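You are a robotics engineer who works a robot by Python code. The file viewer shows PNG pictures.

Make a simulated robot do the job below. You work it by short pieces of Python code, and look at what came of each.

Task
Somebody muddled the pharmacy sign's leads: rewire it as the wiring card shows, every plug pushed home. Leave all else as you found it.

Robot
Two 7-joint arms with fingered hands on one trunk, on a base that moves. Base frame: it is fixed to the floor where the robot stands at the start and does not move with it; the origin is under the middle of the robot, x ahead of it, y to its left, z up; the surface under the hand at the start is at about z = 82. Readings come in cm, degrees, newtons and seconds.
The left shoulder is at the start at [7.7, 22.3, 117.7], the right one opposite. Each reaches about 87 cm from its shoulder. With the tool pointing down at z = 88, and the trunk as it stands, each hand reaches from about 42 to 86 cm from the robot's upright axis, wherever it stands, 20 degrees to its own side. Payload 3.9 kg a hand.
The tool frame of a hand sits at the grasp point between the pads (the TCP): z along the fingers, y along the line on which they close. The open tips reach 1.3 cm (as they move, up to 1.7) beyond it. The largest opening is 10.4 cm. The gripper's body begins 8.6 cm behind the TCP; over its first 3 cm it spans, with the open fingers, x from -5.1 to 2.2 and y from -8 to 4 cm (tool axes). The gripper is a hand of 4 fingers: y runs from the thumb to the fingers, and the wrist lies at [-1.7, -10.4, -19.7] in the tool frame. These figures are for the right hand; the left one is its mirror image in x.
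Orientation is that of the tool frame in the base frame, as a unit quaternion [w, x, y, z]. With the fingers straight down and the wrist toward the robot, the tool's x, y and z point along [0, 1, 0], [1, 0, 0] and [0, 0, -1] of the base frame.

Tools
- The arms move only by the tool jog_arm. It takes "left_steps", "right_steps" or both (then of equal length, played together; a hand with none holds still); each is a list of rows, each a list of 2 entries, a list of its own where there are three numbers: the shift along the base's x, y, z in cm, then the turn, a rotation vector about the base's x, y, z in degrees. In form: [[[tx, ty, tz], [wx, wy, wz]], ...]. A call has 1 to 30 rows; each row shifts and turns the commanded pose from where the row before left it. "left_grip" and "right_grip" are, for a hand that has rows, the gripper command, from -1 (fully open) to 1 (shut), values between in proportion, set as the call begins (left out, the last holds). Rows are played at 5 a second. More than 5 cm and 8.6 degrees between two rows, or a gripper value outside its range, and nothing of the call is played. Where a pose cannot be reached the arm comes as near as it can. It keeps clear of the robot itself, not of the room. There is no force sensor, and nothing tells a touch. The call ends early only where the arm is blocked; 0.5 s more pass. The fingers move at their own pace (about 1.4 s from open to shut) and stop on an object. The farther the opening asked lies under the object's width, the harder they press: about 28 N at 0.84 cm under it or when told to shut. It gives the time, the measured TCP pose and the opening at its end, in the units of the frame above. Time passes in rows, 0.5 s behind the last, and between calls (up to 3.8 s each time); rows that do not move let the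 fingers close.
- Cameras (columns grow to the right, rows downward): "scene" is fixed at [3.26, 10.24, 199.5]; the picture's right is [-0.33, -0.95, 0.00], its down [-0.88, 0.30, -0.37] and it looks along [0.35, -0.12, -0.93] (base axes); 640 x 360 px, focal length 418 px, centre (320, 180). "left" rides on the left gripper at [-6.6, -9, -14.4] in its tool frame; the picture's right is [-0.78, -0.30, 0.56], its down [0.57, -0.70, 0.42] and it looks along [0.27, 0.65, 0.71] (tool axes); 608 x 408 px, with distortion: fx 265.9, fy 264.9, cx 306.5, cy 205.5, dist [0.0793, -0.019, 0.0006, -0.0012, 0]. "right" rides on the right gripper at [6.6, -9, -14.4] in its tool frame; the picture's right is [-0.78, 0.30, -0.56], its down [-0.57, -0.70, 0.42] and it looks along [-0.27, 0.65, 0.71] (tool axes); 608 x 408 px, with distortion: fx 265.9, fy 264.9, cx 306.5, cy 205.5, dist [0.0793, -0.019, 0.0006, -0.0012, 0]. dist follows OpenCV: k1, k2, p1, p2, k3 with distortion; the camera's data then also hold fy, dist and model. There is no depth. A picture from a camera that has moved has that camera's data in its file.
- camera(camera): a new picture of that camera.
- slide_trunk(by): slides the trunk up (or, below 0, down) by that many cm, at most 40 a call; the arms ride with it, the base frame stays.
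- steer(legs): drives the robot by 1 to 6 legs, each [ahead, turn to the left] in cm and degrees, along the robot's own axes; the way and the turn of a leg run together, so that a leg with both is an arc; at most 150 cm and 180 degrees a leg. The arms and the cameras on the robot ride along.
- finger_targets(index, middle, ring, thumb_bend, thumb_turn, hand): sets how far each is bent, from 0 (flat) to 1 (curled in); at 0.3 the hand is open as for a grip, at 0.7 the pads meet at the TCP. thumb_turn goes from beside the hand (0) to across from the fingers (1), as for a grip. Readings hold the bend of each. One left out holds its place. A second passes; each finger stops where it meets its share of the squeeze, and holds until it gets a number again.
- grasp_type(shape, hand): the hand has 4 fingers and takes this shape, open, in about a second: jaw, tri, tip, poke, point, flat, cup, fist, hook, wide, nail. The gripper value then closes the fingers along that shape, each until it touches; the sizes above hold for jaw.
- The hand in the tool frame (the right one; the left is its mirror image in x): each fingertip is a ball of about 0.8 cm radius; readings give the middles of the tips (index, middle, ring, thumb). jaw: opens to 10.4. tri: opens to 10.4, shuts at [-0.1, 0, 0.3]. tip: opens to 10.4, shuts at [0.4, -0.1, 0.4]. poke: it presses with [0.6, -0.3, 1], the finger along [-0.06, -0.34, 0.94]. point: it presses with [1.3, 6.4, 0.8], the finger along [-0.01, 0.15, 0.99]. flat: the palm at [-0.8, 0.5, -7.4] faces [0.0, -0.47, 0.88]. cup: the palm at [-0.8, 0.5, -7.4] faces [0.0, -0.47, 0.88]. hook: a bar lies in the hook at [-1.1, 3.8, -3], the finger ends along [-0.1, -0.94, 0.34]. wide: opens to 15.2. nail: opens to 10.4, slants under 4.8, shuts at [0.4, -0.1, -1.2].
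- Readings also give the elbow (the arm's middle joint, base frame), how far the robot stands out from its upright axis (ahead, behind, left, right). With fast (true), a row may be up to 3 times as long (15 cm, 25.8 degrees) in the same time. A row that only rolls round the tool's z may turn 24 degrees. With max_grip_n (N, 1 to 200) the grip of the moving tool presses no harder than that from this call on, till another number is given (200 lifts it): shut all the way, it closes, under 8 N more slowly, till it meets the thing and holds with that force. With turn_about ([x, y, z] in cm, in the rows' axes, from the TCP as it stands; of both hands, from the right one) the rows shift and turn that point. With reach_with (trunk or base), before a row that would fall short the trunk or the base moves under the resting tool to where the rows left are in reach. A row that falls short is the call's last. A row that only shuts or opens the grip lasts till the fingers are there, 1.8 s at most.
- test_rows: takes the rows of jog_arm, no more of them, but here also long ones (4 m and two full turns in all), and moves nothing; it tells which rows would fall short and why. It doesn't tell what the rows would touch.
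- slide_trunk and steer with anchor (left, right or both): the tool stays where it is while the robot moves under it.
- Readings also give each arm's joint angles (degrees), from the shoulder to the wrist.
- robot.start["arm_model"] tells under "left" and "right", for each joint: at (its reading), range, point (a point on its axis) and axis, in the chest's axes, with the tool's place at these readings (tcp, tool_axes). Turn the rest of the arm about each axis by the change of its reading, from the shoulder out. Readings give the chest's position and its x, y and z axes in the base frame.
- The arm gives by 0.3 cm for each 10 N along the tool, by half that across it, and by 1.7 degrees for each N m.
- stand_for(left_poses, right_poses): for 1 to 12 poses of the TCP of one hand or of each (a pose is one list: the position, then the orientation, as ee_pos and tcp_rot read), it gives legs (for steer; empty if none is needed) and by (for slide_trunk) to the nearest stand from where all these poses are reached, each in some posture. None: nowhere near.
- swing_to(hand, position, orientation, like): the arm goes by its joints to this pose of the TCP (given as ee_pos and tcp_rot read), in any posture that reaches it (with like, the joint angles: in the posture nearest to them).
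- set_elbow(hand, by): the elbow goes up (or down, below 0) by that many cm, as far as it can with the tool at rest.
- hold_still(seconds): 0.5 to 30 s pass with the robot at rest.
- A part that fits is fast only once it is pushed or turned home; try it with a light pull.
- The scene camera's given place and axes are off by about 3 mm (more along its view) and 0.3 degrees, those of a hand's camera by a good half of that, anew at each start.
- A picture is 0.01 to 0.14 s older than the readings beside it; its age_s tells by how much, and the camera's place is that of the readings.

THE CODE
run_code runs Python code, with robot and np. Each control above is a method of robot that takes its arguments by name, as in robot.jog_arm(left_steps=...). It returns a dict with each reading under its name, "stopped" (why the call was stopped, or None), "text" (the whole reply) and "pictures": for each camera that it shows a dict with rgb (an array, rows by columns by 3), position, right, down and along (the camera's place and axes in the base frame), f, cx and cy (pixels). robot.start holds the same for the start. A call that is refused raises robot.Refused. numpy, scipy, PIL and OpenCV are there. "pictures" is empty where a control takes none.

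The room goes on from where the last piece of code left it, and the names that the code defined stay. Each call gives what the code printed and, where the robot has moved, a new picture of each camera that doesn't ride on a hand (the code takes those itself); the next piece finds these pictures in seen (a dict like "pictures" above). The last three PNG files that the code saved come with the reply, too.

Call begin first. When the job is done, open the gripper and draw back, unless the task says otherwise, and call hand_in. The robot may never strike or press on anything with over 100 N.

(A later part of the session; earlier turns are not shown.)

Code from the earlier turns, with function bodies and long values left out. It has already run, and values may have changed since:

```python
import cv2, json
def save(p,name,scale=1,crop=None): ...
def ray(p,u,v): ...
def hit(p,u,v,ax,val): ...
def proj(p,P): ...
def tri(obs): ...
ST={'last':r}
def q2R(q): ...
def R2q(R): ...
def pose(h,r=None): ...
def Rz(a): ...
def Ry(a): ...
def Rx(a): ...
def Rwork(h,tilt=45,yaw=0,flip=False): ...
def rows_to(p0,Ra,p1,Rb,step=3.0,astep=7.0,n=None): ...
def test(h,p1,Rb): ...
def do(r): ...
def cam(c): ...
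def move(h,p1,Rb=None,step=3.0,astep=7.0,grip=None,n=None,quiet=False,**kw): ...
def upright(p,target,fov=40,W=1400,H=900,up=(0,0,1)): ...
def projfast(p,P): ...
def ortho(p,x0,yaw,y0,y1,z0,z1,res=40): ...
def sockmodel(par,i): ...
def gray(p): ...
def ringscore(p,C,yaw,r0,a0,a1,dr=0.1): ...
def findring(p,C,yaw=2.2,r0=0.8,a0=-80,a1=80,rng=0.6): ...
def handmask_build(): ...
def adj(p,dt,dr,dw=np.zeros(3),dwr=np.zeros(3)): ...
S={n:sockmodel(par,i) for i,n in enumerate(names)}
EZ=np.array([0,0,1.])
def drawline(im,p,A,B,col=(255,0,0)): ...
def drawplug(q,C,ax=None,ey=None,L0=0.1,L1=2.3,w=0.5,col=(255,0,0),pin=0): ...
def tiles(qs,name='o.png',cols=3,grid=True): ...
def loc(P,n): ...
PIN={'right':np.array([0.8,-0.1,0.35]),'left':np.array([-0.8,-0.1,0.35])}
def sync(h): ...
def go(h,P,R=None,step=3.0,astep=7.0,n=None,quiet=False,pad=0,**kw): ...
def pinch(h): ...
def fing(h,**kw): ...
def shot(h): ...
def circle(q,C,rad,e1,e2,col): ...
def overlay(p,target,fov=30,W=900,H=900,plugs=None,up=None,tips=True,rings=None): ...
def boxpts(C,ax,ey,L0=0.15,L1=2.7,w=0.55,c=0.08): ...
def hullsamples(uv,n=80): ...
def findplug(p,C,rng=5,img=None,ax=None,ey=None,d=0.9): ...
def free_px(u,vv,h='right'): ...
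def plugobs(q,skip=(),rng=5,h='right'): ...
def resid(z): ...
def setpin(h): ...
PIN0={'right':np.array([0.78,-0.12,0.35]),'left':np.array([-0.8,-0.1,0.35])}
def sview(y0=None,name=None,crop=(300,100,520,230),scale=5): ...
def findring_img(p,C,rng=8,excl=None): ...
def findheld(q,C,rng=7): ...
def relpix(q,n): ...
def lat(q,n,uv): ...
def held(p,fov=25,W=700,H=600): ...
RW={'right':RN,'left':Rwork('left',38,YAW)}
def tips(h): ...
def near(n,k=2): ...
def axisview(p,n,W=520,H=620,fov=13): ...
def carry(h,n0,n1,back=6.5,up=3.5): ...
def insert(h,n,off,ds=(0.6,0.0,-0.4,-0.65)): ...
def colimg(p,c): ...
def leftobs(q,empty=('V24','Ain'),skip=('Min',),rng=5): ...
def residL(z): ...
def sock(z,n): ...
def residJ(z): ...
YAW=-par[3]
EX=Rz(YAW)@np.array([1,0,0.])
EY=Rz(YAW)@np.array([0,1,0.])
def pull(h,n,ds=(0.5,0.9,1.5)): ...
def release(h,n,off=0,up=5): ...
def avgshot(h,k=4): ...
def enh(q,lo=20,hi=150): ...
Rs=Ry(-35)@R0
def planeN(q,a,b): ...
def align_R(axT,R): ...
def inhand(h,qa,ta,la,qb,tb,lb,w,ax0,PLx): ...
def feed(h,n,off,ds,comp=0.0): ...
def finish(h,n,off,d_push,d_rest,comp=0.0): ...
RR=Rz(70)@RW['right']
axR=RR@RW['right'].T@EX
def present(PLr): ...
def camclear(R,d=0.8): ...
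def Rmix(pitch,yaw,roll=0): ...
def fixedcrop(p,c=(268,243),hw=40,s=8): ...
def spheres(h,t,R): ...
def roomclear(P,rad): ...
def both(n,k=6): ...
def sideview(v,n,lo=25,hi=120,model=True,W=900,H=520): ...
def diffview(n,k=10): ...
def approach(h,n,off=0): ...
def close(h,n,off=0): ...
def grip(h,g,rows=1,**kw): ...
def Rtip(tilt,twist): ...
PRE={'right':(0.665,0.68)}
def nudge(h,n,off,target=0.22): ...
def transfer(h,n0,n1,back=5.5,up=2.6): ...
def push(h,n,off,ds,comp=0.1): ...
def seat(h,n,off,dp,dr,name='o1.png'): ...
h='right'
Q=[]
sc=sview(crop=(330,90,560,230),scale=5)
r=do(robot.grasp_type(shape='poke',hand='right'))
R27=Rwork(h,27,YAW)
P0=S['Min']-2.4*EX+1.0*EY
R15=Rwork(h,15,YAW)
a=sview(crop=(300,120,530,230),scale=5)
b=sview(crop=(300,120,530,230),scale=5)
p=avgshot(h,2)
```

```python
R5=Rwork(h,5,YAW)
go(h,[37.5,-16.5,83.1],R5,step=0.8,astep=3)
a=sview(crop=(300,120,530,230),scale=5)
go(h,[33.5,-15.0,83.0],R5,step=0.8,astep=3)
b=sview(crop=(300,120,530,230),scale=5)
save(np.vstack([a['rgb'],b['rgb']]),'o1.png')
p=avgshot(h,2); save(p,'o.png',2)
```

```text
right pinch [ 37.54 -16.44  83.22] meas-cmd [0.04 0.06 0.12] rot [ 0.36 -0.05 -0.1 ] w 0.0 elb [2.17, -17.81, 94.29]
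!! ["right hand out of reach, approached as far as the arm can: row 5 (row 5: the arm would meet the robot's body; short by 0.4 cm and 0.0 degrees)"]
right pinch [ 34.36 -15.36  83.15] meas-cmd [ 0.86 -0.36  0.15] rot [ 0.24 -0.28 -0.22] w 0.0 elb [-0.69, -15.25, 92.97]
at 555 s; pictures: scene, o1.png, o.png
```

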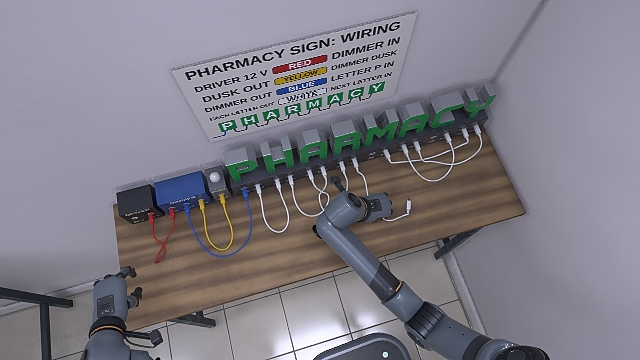

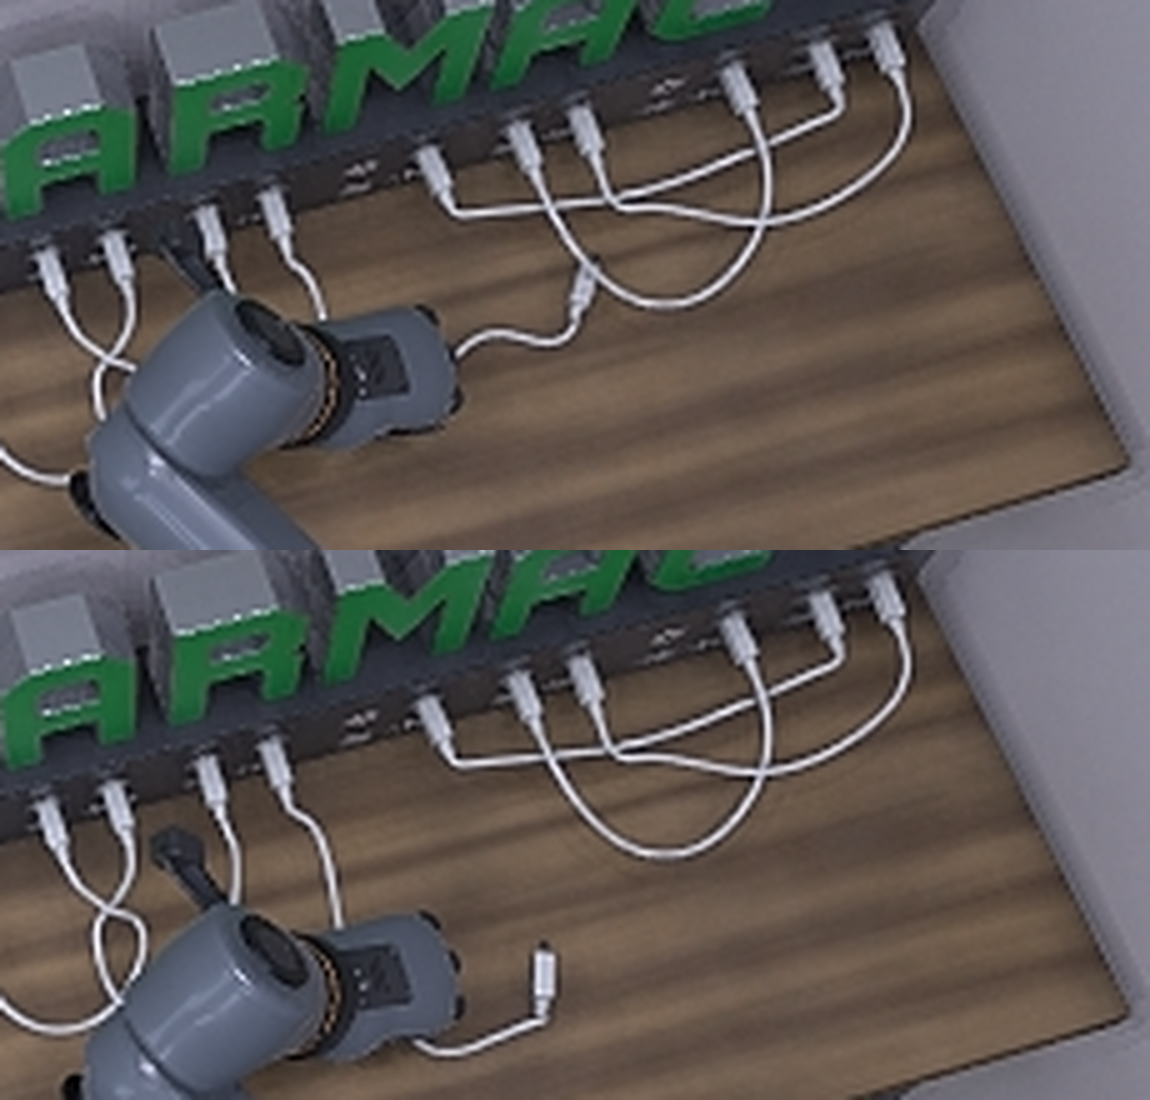

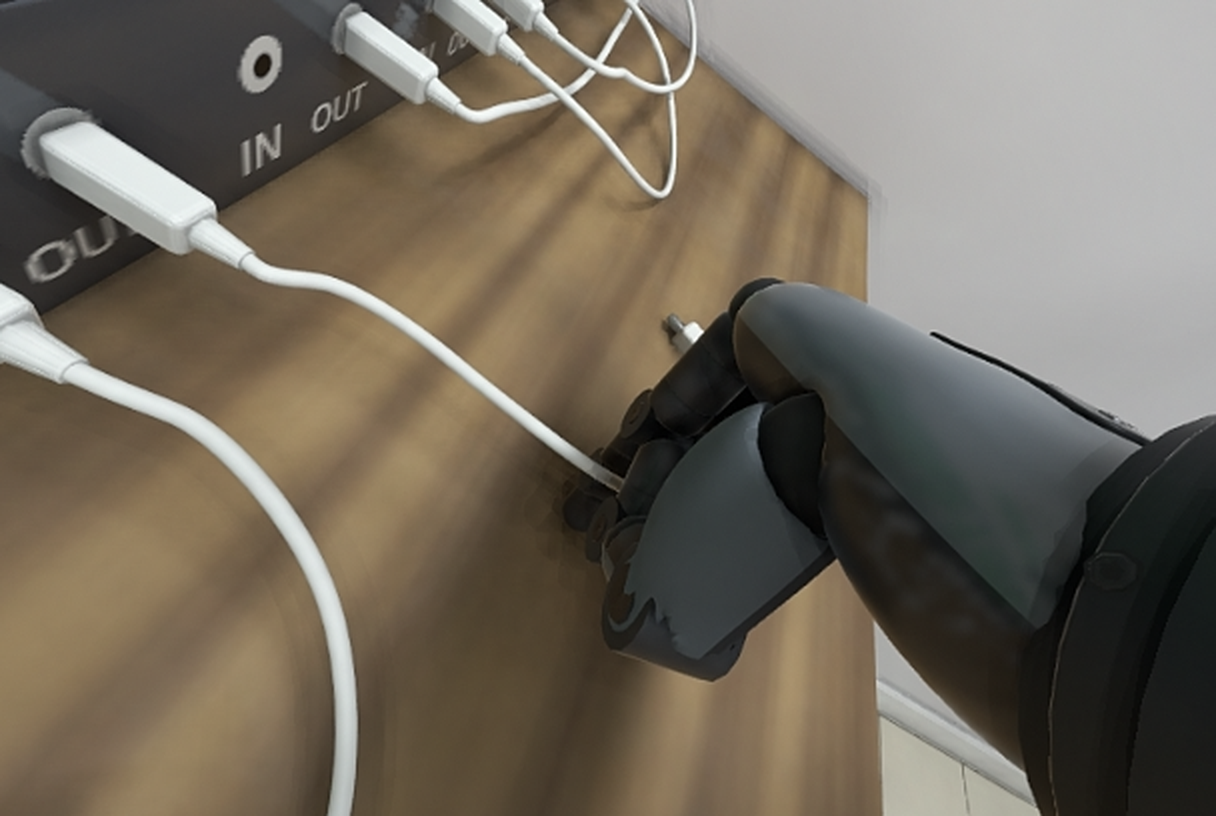

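```python
go(h,[37.0,-19.0,83.3],R5,step=0.8)
go(h,[38.0,-20.0,89],R15,step=1.2)
fing(h,index=0.62,middle=1,ring=1,thumb_bend=0.63,thumb_turn=0.935)
PIN[h]=PIN0[h].copy()
go(h,[30,-32,92],Rwork(h,25,-15),step=2.5)
p1=avgshot(h,3); save(p1,'o.png',2)
sc1=cam('scene')
save(sview(crop=(300,120,530,260),scale=5),'o1.png')
```

```text
right pinch [ 37.08 -18.95  83.24] meas-cmd [ 0.08  0.05 -0.06] rot [-0.09  0.07 -0.24] w 0.0 elb [1.51, -19.03, 93.96]
right pinch [ 37.98 -19.93  88.93] meas-cmd [-0.02  0.07 -0.07] rot [-0.12  0.3   0.3 ] w 0.0 elb [1.42, -19.9, 93.13]
right idx [0.79 2.31 0.84] thb [ 1.02 -0.72 -0.59] gap 1.76 bend [0.52, 1.0, 1.0, 0.6, 0.95] w 1.91
right pinch [ 29.95 -32.14  92.03] meas-cmd [-0.05 -0.14  0.03] rot [-0.2   0.09  0.  ] w 3.92 elb [-6.14, -24.1, 89.89]
at 561 s; pictures: scene, o.png, o1.png
```

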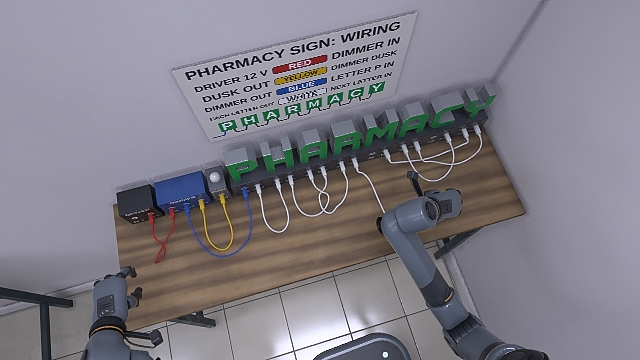

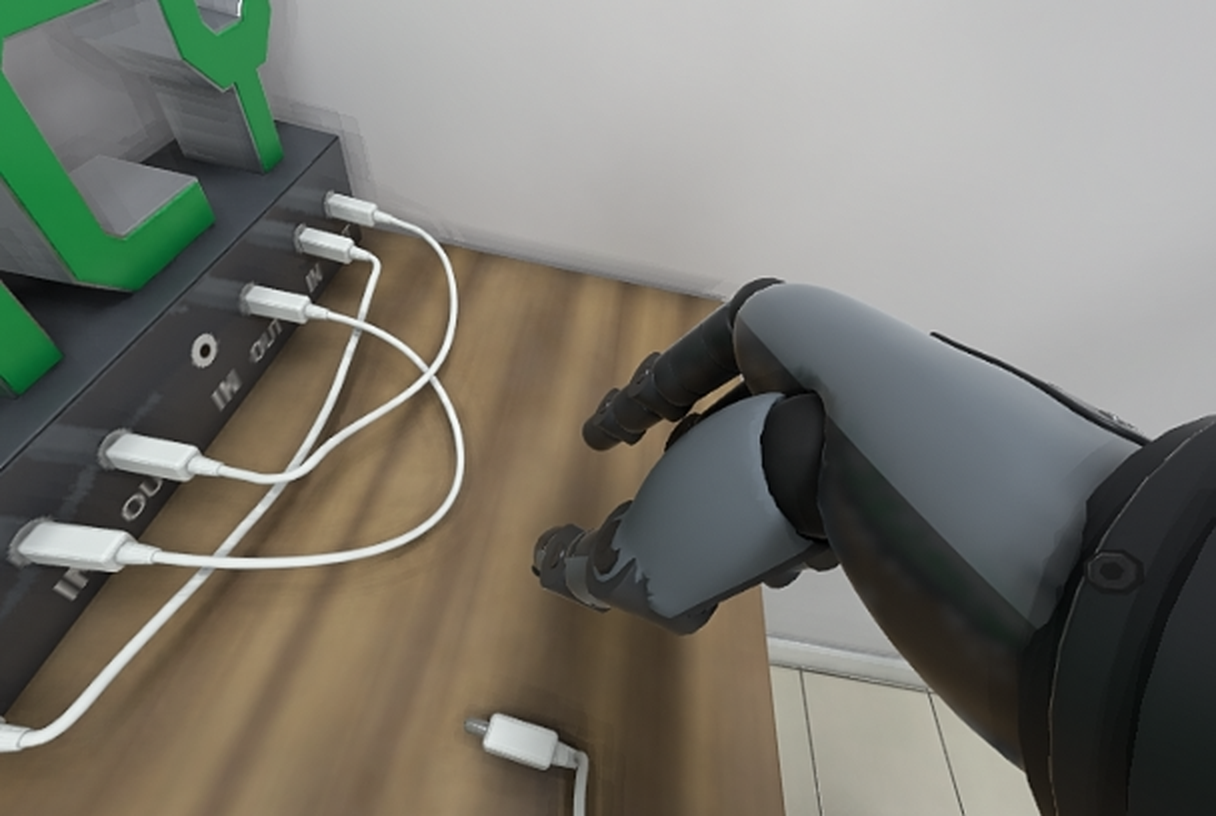

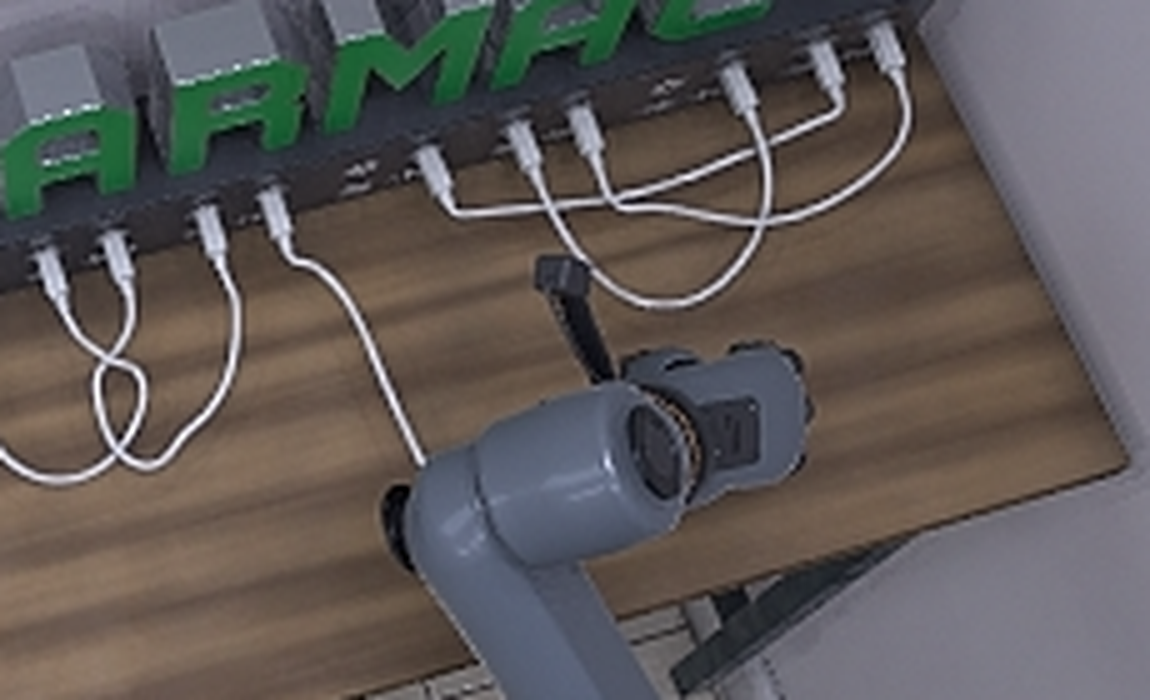

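```python
print(tips(h),ST['last'][h+'_bend'])
fing(h,index=0.62,middle=1,ring=1,thumb_bend=0.63,thumb_turn=0.935)
print(ST['last'][h+'_fingertips'])
def onz(p,u,v,z):
    o,d=ray(p,u,v); return o+d*(z-o[2])/d[2]
c=onz(p1,260,370,82.55); print(c, onz(p1,234,362,82.55))
q=upright(p1,c,25,1000,800,up=EX); save(q,'o.png')
```

```text
(array([0.99, 3.51, 0.78]), array([ 0.77, -1.92,  0.28])) [0.44, 1.0, 1.0, 0.63, 0.96]
right idx [0.89 3.18 0.79] thb [ 0.77 -1.92  0.28] gap 3.53 bend [0.48, 1.0, 1.0, 0.63, 0.96] w 3.57
[[0.89, 3.18, 0.79], [-1.07, -0.71, -5.53], [-3.03, -0.97, -6.2], [0.77, -1.92, 0.28]]
[ 30.62 -26.62  82.55] [ 32.75 -27.05  82.55]
at 563 s; pictures: scene, o.png
```

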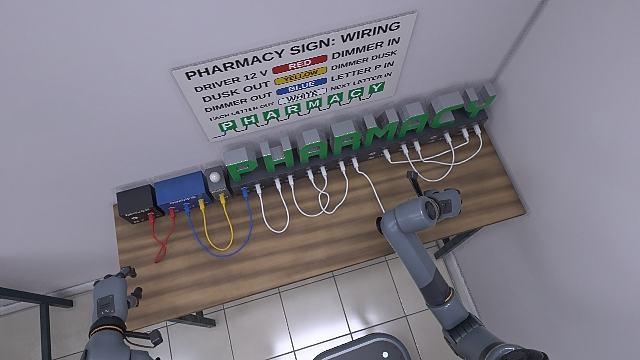

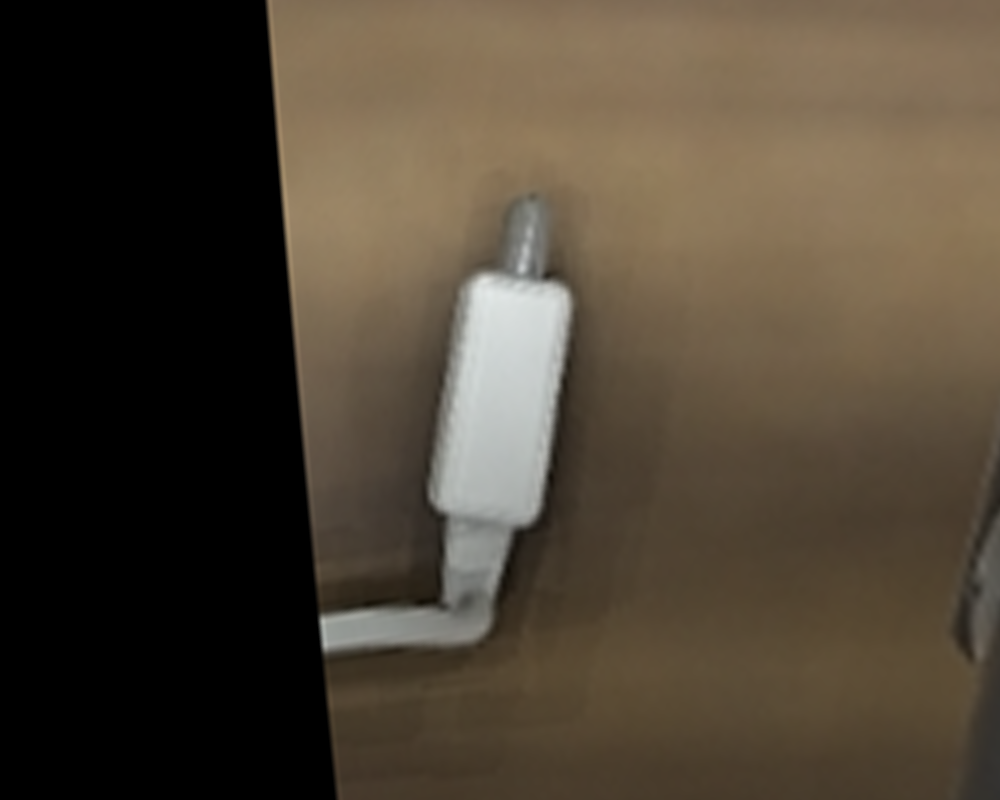

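```python
r=do(robot.grasp_type(shape='jaw',hand='right')); print(r['right_fingertips'],r['right_bend'])
fing(h,middle=1,ring=1); fing(h,middle=1,ring=1)
fing(h,index=0.62,thumb_bend=0.63,thumb_turn=0.935,middle=1,ring=1)
fing(h,index=0.62,thumb_bend=0.63,thumb_turn=0.935,middle=1,ring=1)
print(ST['last'][h+'_fingertips'])
A=onz(q,531,194,82.55); B=onz(q,472,575,82.55); print(A,B,np.degrees(np.arctan2(*(A-B)[1::-1])))
for uv in [(478,285),(570,292),(540,520),(450,510)]: print(onz(q,*uv,83.1))
```

```text
[[1.26, 5.44, 0.37], [-1.16, 5.56, 0.47], [-3.4, 5.11, 0.27], [0.1, -5.92, 0.16]] [0.32, 0.33, 0.36, 0.34, 0.97]
right idx [1.21 5.61 0.45] thb [ 0.14 -6.04  0.06] gap 10.11 bend [0.32, 0.73, 0.72, 0.34, 0.97] w 10.16
right idx [1.21 5.61 0.45] thb [ 0.14 -6.13  0.07] gap 10.19 bend [0.32, 0.91, 0.89, 0.3, 0.97] w 10.21
right idx [0.85 3.19 0.79] thb [ 0.81 -2.07  0.41] gap 3.67 bend [0.49, 0.99, 0.96, 0.63, 0.95] w 3.64
right idx [0.82 1.93 0.35] thb [ 0.76 -1.89  0.27] gap 2.22 bend [0.61, 1.0, 1.0, 0.63, 0.95] w 2.28
[[0.82, 1.93, 0.35], [-1.13, -0.59, -5.57], [-3.01, -1.01, -6.2], [0.76, -1.89, 0.27]]
[ 32.95 -27.1   82.55] [ 28.64 -26.2   82.55] -11.765315763656304
[ 31.92 -26.36  83.1 ]
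[ 31.8  -27.39  83.1 ]
[ 29.26 -26.93  83.1 ]
[ 29.44 -25.92  83.1 ]
at 569 s; pictures: scene
```

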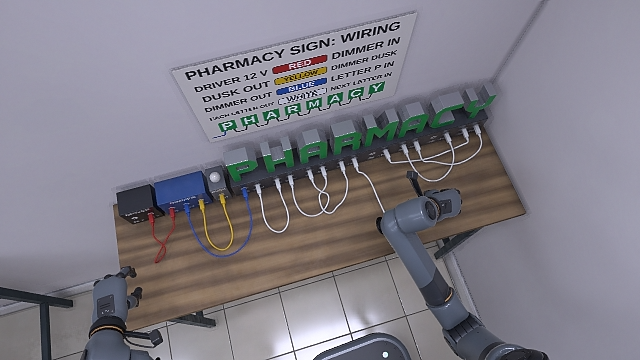

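```python
PC=np.array([30.62,-26.65,82.55]); yw=-11.0
RP=Rwork(h,24,yw); axP=np.array([np.cos(np.radians(yw)),np.sin(np.radians(yw)),0]); lfP=np.cross(EZ,axP)
PIN[h]=PIN0[h].copy()
t=test(h,PC+[0,0,0.3]-RP@PIN[h],RP); print(t['text'][:300])
go(h,PC+[0,0,5],RP,step=2)
p=avgshot(h,2); a=upright(p,PC,35,700,700,up=axP)
go(h,PC+[0,0,1.6],RP,step=0.7)
p2=avgshot(h,2); b=upright(p2,PC,35,700,700,up=axP)
for qq in (a,b):
    for s in (-1.28,1.28):
        for l in (-.55,.55):
            cv2.circle(qq['rgb'],tuple(np.int32(projfast(qq,PC+s*axP+l*lfP+[0,0,.55]))),3,(255,0,0),-1)
tiles([a,b],cols=2)
print(RR,axR,Rs)
```

```text
every row is in reach
right fingertips at the last pose, as now bent (base frame): [[30.3, -28.6, 82.7], [26.7, -25.3, 87.5], [24.8, -24.6, 87.2], [31.0, -24.9, 82.8]]
right pinch [ 30.6  -26.66  87.65] meas-cmd [-0.02 -0.01  0.1 ] rot [-0.22  0.03 -0.07] w 2.22 elb [-7.55, -21.95, 89.58]
right pinch [ 30.67 -26.68  84.03] meas-cmd [ 0.05 -0.03 -0.12] rot [-0.24  0.14  0.04] w 2.22 elb [-8.78, -22.17, 89.23]
[[ 0.3   0.92  0.25]
 [ 0.71 -0.39  0.59]
 [ 0.64  0.   -0.77]] [ 0.39  0.92 -0.  ] [[ 0.    0.82  0.57]
 [ 1.    0.    0.  ]
 [ 0.    0.57 -0.82]]
at 572 s; pictures: scene, o.png
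```

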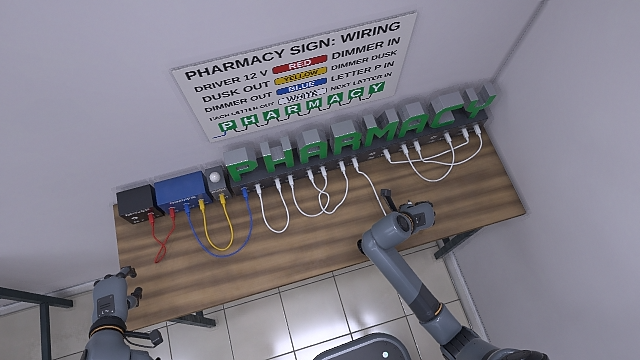

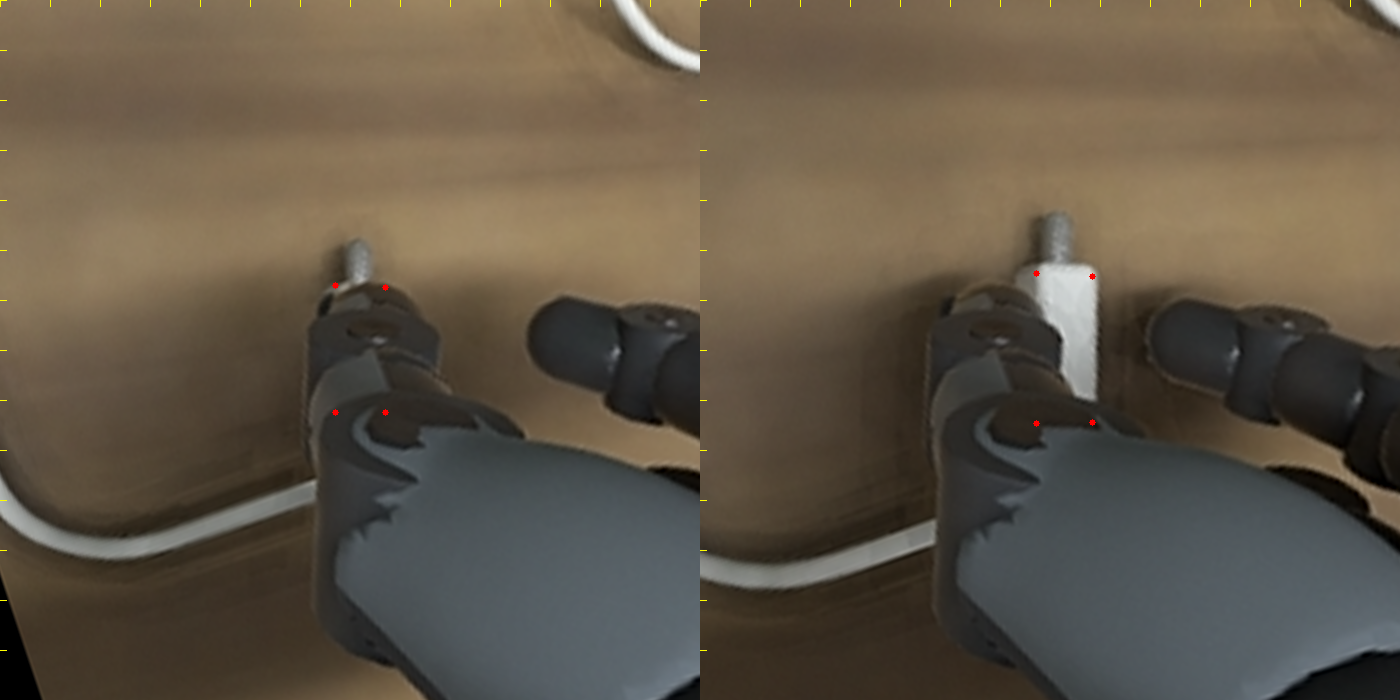

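```python
PC=PC+0.1*axP
def tipsW(h):
    p,R=pose(h); return np.array([p+R@np.array(t) for t in ST['last'][h+'_fingertips']])
for z in (83.3,83.0,82.85,82.75):
    go(h,[PC[0],PC[1],z],RP,step=0.2); print(tipsW(h)[:,2],ST['last'][h+'_fingertips'])
p=avgshot(h,2); a=upright(p,PC,35,700,700,up=axP); save(a,'o.png')
```

```text
right pinch [ 30.7  -26.72  83.37] meas-cmd [-0.02 -0.05  0.07] rot [-0.36  0.04  0.01] w 2.22 elb [-9.29, -22.19, 88.98]
[83.34 87.99 87.8  83.42] [[0.82, 1.75, 0.41], [-1.13, -0.59, -5.57], [-3.01, -1.01, -6.2], [0.76, -1.89, 0.27]]
right pinch [ 30.7  -26.67  83.  ] meas-cmd [-0.02  0.   -0.  ] rot [-0.36  0.04  0.01] w 2.21 elb [-9.09, -22.3, 89.23]
[82.97 87.62 87.43 83.04] [[0.82, 1.75, 0.41], [-1.13, -0.59, -5.57], [-3.01, -1.01, -6.2], [0.85, -1.92, 0.32]]
right pinch [ 30.71 -26.67  82.96] meas-cmd [-0.01  0.    0.11] rot [-0.24 -0.11 -0.08] w 2.22 elb [-9.1, -22.4, 89.23]
[82.93 87.58 87.38 83.01] [[0.82, 1.75, 0.41], [-1.13, -0.59, -5.57], [-3.01, -1.01, -6.2], [0.85, -1.92, 0.32]]
right pinch [ 30.71 -26.69  82.99] meas-cmd [-0.01 -0.02  0.24] rot [-0.15 -0.34 -0.05] w 2.2 elb [-9.1, -22.4, 89.23]
[82.96 87.6  87.39 83.05] [[0.82, 1.75, 0.41], [-1.13, -0.59, -5.57], [-3.01, -1.01, -6.2], [0.85, -1.92, 0.32]]
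at 575 s; pictures: scene, o.png
```

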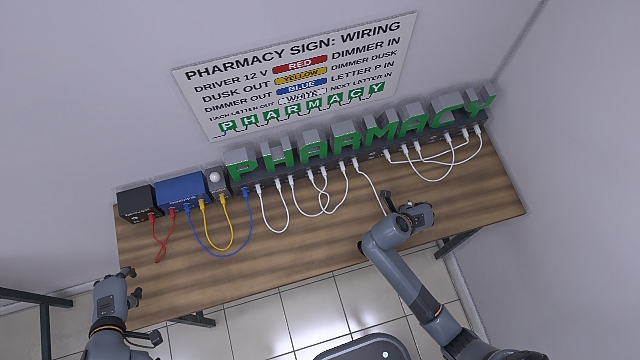

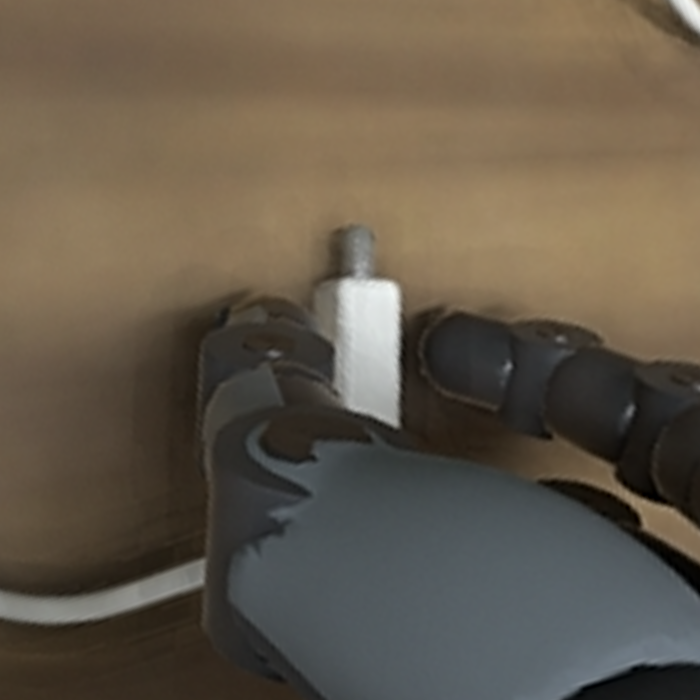

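```python
for tl in (18,28):
    go(h,[PC[0],PC[1],83.6],step=0.3,quiet=True)
    Rt=Rwork(h,tl,yw)
    go(h,[PC[0],PC[1],83.6],Rt,step=0.3,astep=3)
    for z in (83.3,83.1,82.9,82.75):
        go(h,[PC[0],PC[1],z],Rt,step=0.2); print(tl,z,tipsW(h)[:,2])
        p_,R_=pose(h)
        if (p_+R_@PIN[h])[2]-z>0.2: break
go(h,[PC[0],PC[1],83.5],step=0.3)
```

```text
right pinch [ 30.73 -26.81  83.58] meas-cmd [ 0.01 -0.15 -0.02] rot [-0.22  0.21  0.03] w 2.27 elb [-7.11, -21.75, 89.64]
right pinch [ 30.69 -26.78  83.22] meas-cmd [-0.03 -0.11 -0.08] rot [-0.11  0.2   0.05] w 2.27 elb [-7.18, -21.55, 89.69]
18 83.3 [83.18 88.27 88.29 83.2 ]
right pinch [ 30.7  -26.74  82.98] meas-cmd [-0.02 -0.08 -0.12] rot [-0.22  0.21  0.03] w 2.27 elb [-7.18, -21.55, 89.69]
18 83.1 [82.94 88.02 88.05 82.96]
right pinch [ 30.68 -26.69  82.97] meas-cmd [-0.04 -0.02  0.07] rot [-0.01  0.08  0.07] w 2.19 elb [-7.18, -21.55, 89.69]
18 82.9 [82.92 88.01 88.03 83.01]
right pinch [ 30.65 -26.8   83.07] meas-cmd [-0.07 -0.13  0.32] rot [-0.02 -0.03  0.07] w 2.23 elb [-7.27, -21.77, 89.34]
18 82.75 [83.02 88.11 88.12 83.11]
right pinch [ 30.67 -26.66  83.62] meas-cmd [-0.05  0.    0.02] rot [-0.31  0.35  0.03] w 2.21 elb [-10.36, -22.26, 88.8]
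right pinch [ 30.64 -26.77  83.19] meas-cmd [-0.08 -0.1  -0.11] rot [-0.16  0.47 -0.05] w 2.21 elb [-10.06, -22.6, 89.13]
28 83.3 [83.16 87.55 87.24 83.26]
right pinch [ 30.69 -26.8   83.11] meas-cmd [-0.03 -0.14  0.01] rot [-0.3   0.49  0.04] w 2.21 elb [-10.22, -22.52, 88.83]
28 83.1 [83.09 87.47 87.16 83.18]
right pinch [ 30.64 -26.77  83.1 ] meas-cmd [-0.08 -0.11  0.2 ] rot [0.04 0.2  0.  ] w 2.16 elb [-10.22, -22.52, 88.83]
28 82.9 [83.07 87.45 87.13 83.14]
right pinch [ 30.7  -26.75  83.46] meas-cmd [-0.02 -0.08 -0.04] rot [-0.22  0.37  0.18] w 2.29 elb [-10.25, -22.78, 89.2]
at 585 s; pictures: scene
```

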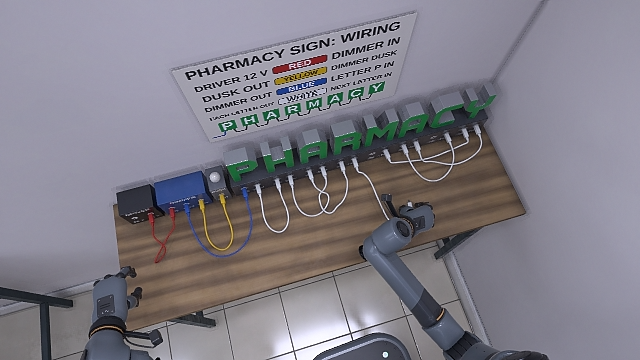

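```python
go(h,[PC[0],PC[1],83.5],RP,step=0.3,astep=3,quiet=True)
go(h,[PC[0],PC[1],82.95],RP,step=0.15)
p=avgshot(h,2); a=upright(p,PC,30,600,700,up=axP)
fing(h,index=PRE[h][0],thumb_bend=PRE[h][1])
p=avgshot(h,2); b=upright(p,PC,30,600,700,up=axP)
tiles([a,b],cols=2); print(tipsW(h))
```

```text
right pinch [ 30.61 -26.66  83.08] meas-cmd [-0.11  0.01  0.13] rot [0.1  0.11 0.11] w 2.19 elb [-9.29, -21.98, 89.16]
right idx [0.79 1.25 0.4 ] thb [ 0.94 -1.31  0.43] gap 0.96 bend [0.67, 1.0, 1.0, 0.69, 0.95] w 1.0
[[ 30.38 -27.87  83.03]
 [ 26.63 -25.29  87.72]
 [ 24.77 -24.5   87.53]
 [ 31.01 -25.39  83.07]]
at 589 s; pictures: scene, o.png
```

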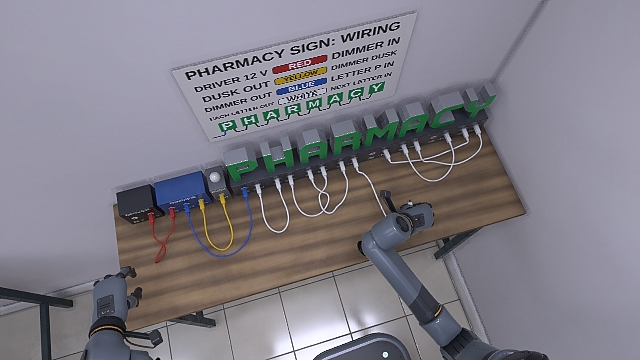

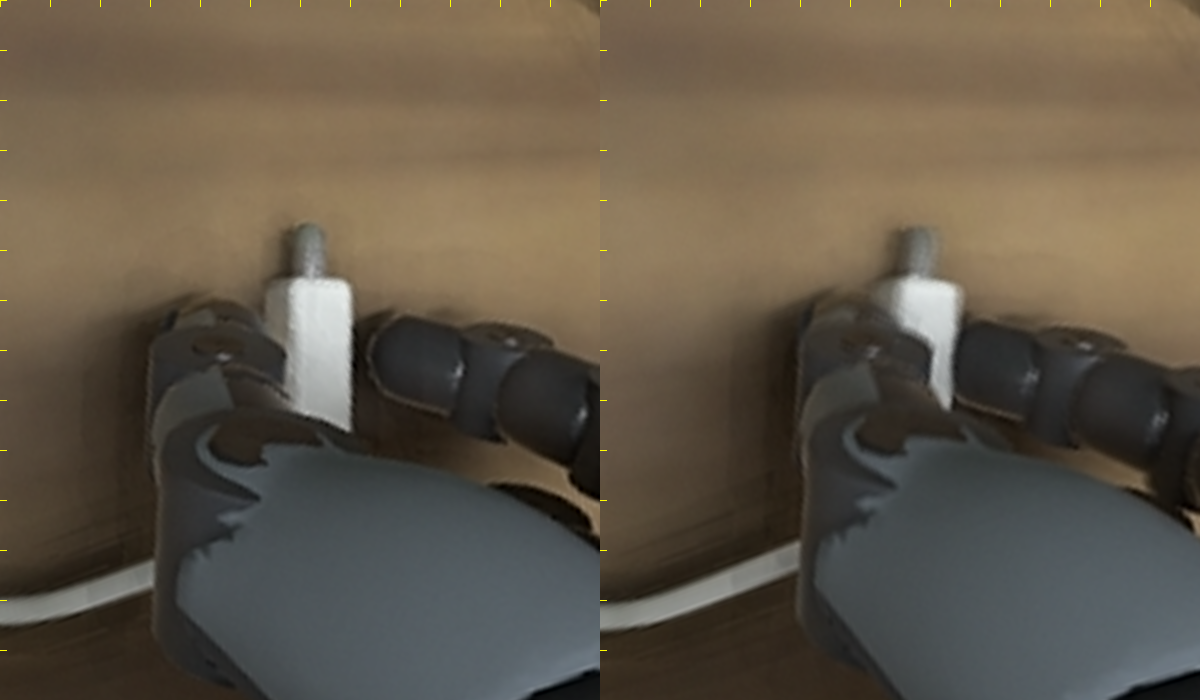

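```python
go(h,[PC[0],PC[1],82.88],RP,step=0.1)
fing(h,index=0.72,thumb_bend=0.72)
p=avgshot(h,2); a=upright(p,PC,30,460,700,up=axP)
Q=[a]
for z in (83.5,85):
    go(h,[PC[0]+0.1*(z-83),PC[1],z],RP,step=0.3); print(tips(h))
    p=avgshot(h,2); Q.append(upright(p,pinch(h)-[0,0,0.4],30,460,700,up=axP))
tiles(Q,cols=3)
```

```text
right pinch [ 30.55 -26.77  82.99] meas-cmd [-0.17 -0.1   0.11] rot [0.1  0.11 0.11] w 1.1 elb [-9.26, -22.29, 89.21]
right idx [0.86 1.66 0.56] thb [ 1.24 -0.5   0.11] gap 0.64 bend [0.6, 1.0, 1.0, 0.73, 0.93] w 0.79
right pinch [ 30.84 -26.61  83.27] meas-cmd [ 0.07  0.05 -0.23] rot [-0.    0.23  0.08] w 0.72 elb [-9.26, -22.32, 89.18]
(array([0.86, 1.66, 0.56]), array([ 0.72, -0.38, -0.01]))
right pinch [ 30.86 -26.76  85.01] meas-cmd [-0.06 -0.1   0.01] rot [-0.    0.23  0.08] w 0.72 elb [-8.16, -21.92, 89.08]
(array([0.86, 1.66, 0.56]), array([ 0.72, -0.38, -0.01]))
at 595 s; pictures: scene, o.png
```

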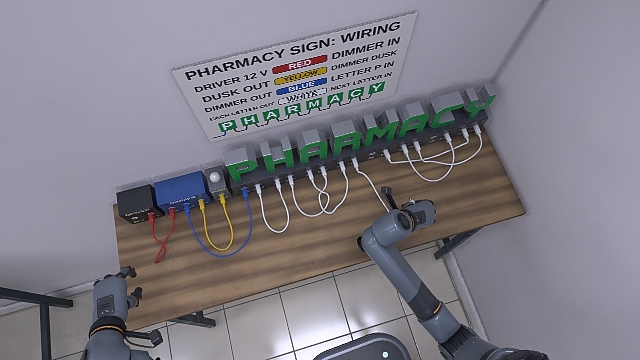

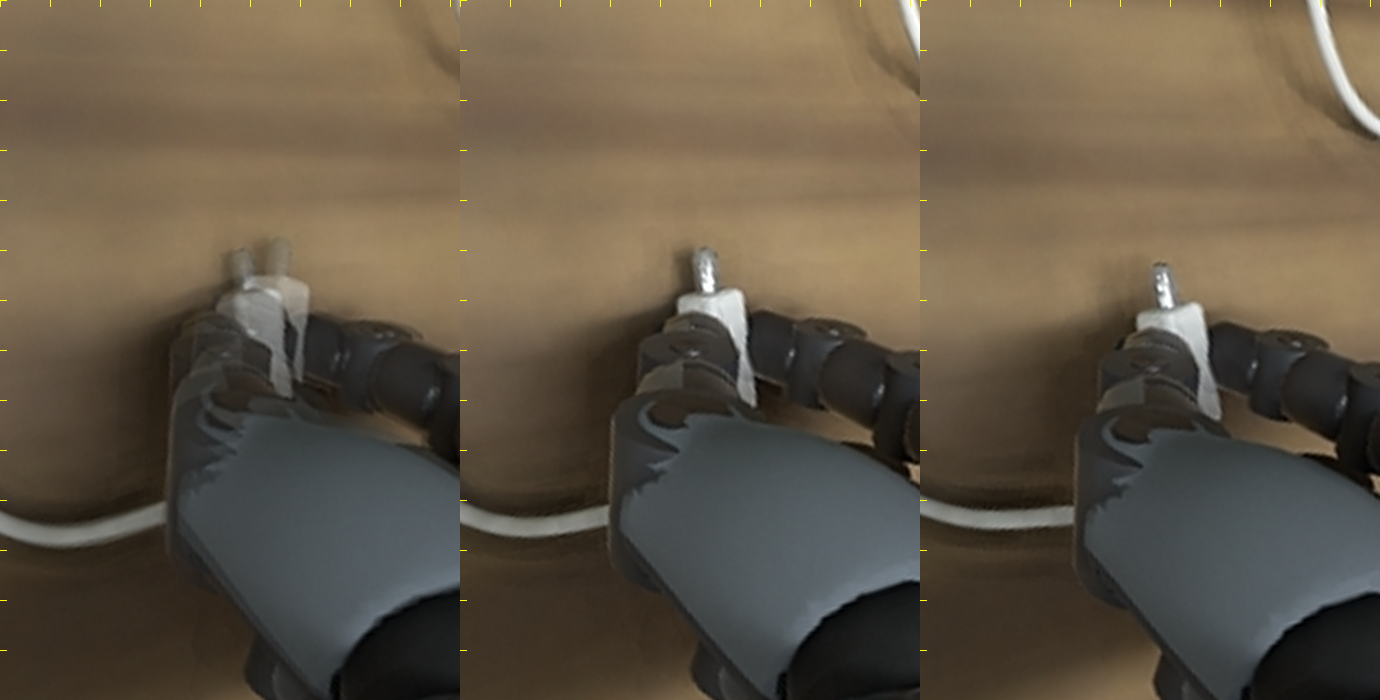

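```python
setpin(h); print(PIN[h])
go(h,[34,-24,90],RP,step=1.0); print(tips(h))
RR0=RR.copy()
RR=Rwork(h,24,np.degrees(np.arctan2(axR[1],axR[0])))
PLr=np.array([35,-20,93.])
print(test(h,PLr-RR@PIN[h],RR)['text'][:300])
print(ST['last']['left_ee_pos'] if 'left_ee_pos' in ST['last'] else list(ST['last'].keys()))
p0_,R0_=pose('left')
print(test('left',PLr+[-5,16,-3]-Rz(-16)@Rs@PIN['left'],Rz(-16)@Rs)['text'][:400])
print(test('left',np.array([38,-6,89])-Rz(-80)@Rs@PIN['left'],Rz(-80)@Rs)['text'][:400])
```

```text
[0.79 0.64 0.28]
right pinch [ 33.92 -24.02  89.98] meas-cmd [-0.08 -0.02 -0.02] rot [-0.13  0.35  0.17] w 0.72 elb [-3.33, -20.06, 91.05]
(array([0.86, 1.66, 0.56]), array([ 0.55, -0.41,  0.02]))
every row is in reach
right fingertips at the last pose, as now bent (base frame): [[36.1, -20.3, 92.6], [32.2, -23.3, 97.5], [31.2, -25.0, 97.3], [34.0, -19.9, 93.1]]
[30.06, 47.03, 102.37]
every row is in reach
left fingertips at the last pose, as now bent (base frame): [[31.4, -4.7, 91.1], [26.6, -1.3, 94.5], [26.6, 0.7, 94.8], [28.4, -3.9, 88.9]]
every row is in reach
left fingertips at the last pose, as now bent (base frame): [[38.1, -7.8, 90.0], [39.1, -2.0, 93.5], [40.9, -1.1, 93.7], [37.6, -4.7, 87.9]]
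at 596 s; pictures: scene
```

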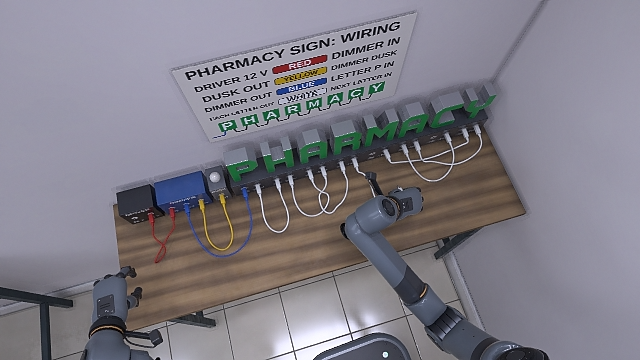

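```python
RI=Rwork(h,26,YAW)
go(h,S['Min']-6*EX+[0,0,0.5],RI,step=1.0); print(tips(h))
w=avgshot(h,2); qb=upright(w,pinch(h)+0.5*EX,20,700,700,up=EX)
RL=Rz(-100)@Rs
go('left',[28,25,97],Rz(-60)@Rs,step=3)
go('left',[29,-3,89],RL,step=2.5)
v=avgshot('left',4); qa=upright(v,pinch(h)+1.0*EX,22,900,700)
save(np.hstack([qa['rgb'],qb['rgb']]),'o.png'); save(v,'o1.png',2); print(tips(h))
```

```text
right pinch [ 42.57 -21.37  86.97] meas-cmd [-0.13 -0.11 -0.15] rot [-0.04  0.46  0.03] w 0.72 elb [1.05, -19.45, 92.9]
(array([0.86, 1.66, 0.56]), array([ 0.55, -0.41,  0.02]))
left pinch [28.   25.16 96.93] meas-cmd [-0.    0.16 -0.07] rot [ 0.19  0.   -0.09] w 2.37 elb [-14.06, 49.93, 108.54]
!! ['left hand out of reach, approached as far as the arm can: row 12 (row 12: the arm would meet the other arm; short by 0.3 cm and 0.0 degrees)']
left pinch [28.96 -2.68 88.88] meas-cmd [-0.04  0.32 -0.12] rot [ 0.09 -0.03  0.39] w 2.37 elb [5.13, 35.96, 100.9]
(array([0.86, 1.66, 0.56]), array([ 0.55, -0.41,  0.02]))
at 604 s; pictures: scene, o.png, o1.png
```

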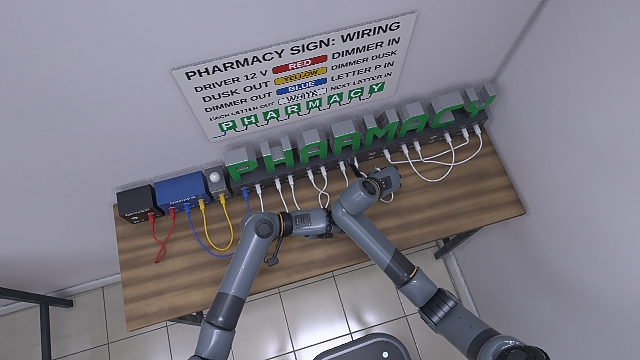

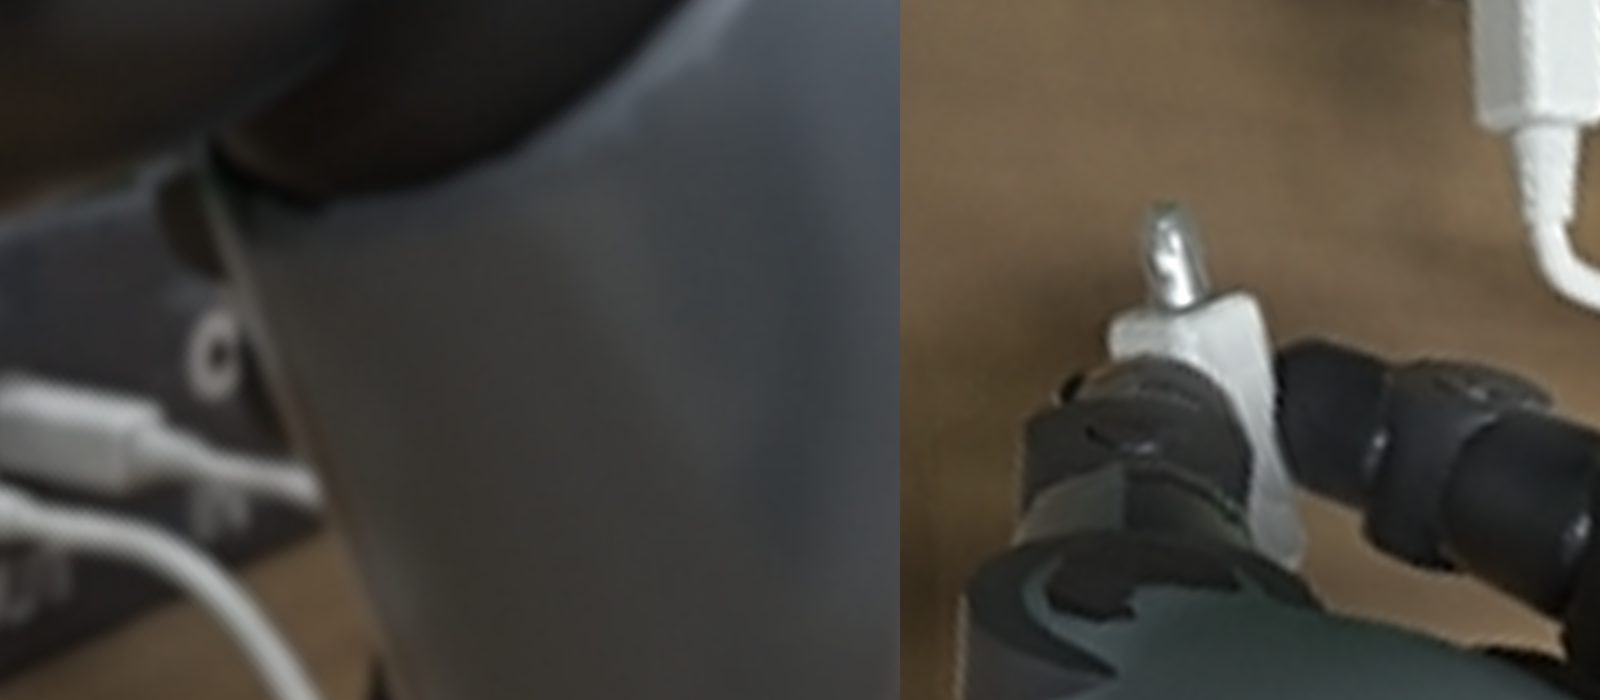

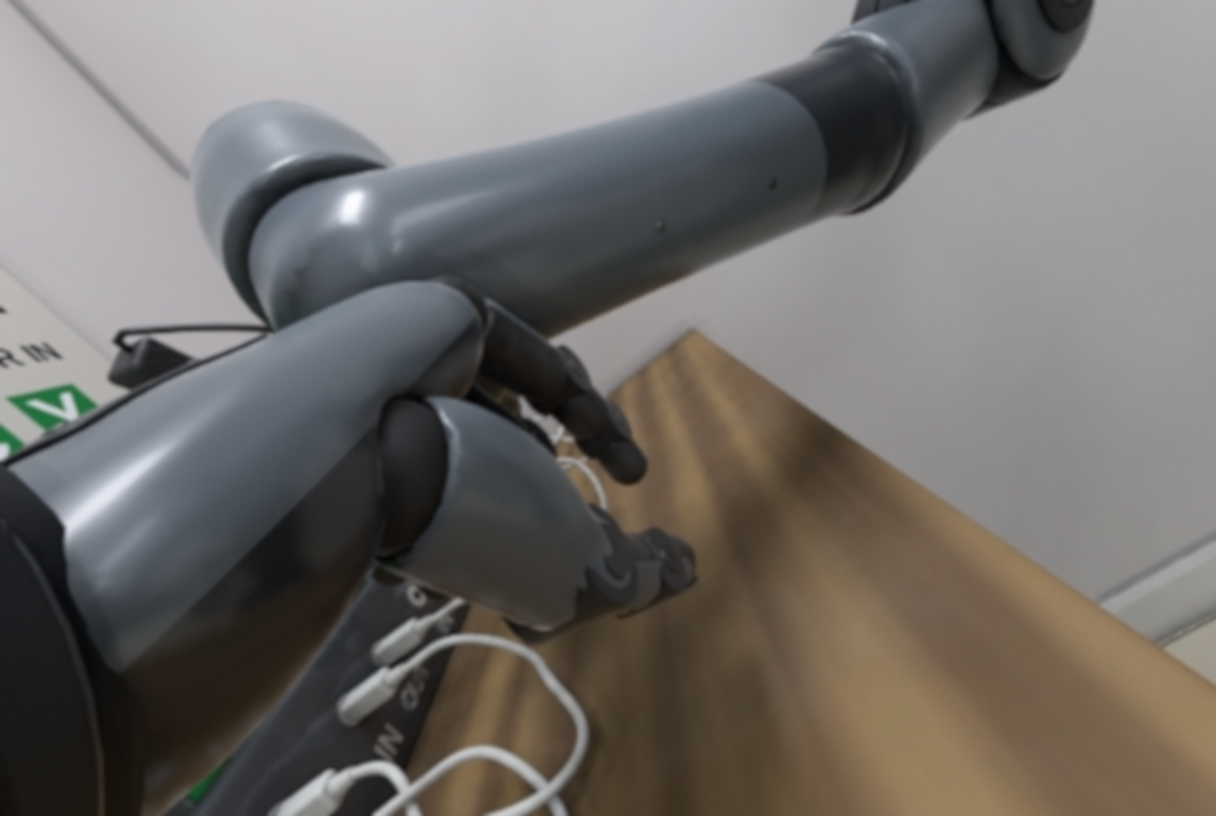

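```python
go('left',[28,20,95],Rz(-60)@Rs,step=3,quiet=True)
go('left',[30,20,98],Rs,step=3,quiet=True)
go(h,[38,-21,91],RI,step=1.5,quiet=True)
PLr=np.array([35,-20,92.])
RR=Rwork(h,20,60); axR=np.array([np.cos(np.radians(67)),np.sin(np.radians(67)),0])
go(h,PLr,RR,step=1.5,astep=5); print(tips(h))
qa,qb,w=present(PLr)
```

```text
right pinch [ 35.01 -20.11  91.92] meas-cmd [ 0.01 -0.11 -0.08] rot [-0.1  -0.   -0.06] w 0.72 elb [-7.11, -31.95, 91.41]
(array([0.86, 1.66, 0.56]), array([ 0.55, -0.41,  0.02]))
(array([0.86, 1.66, 0.56]), array([ 0.55, -0.41,  0.02])) 0.72
left pinch [29.89 -3.92 89.05] meas-cmd [-0.11  0.08  0.05] rot [ 0.04 -0.07  0.17] w 2.37 elb [-12.71, 25.79, 88.72]
at 617 s; pictures: scene, o.png
```

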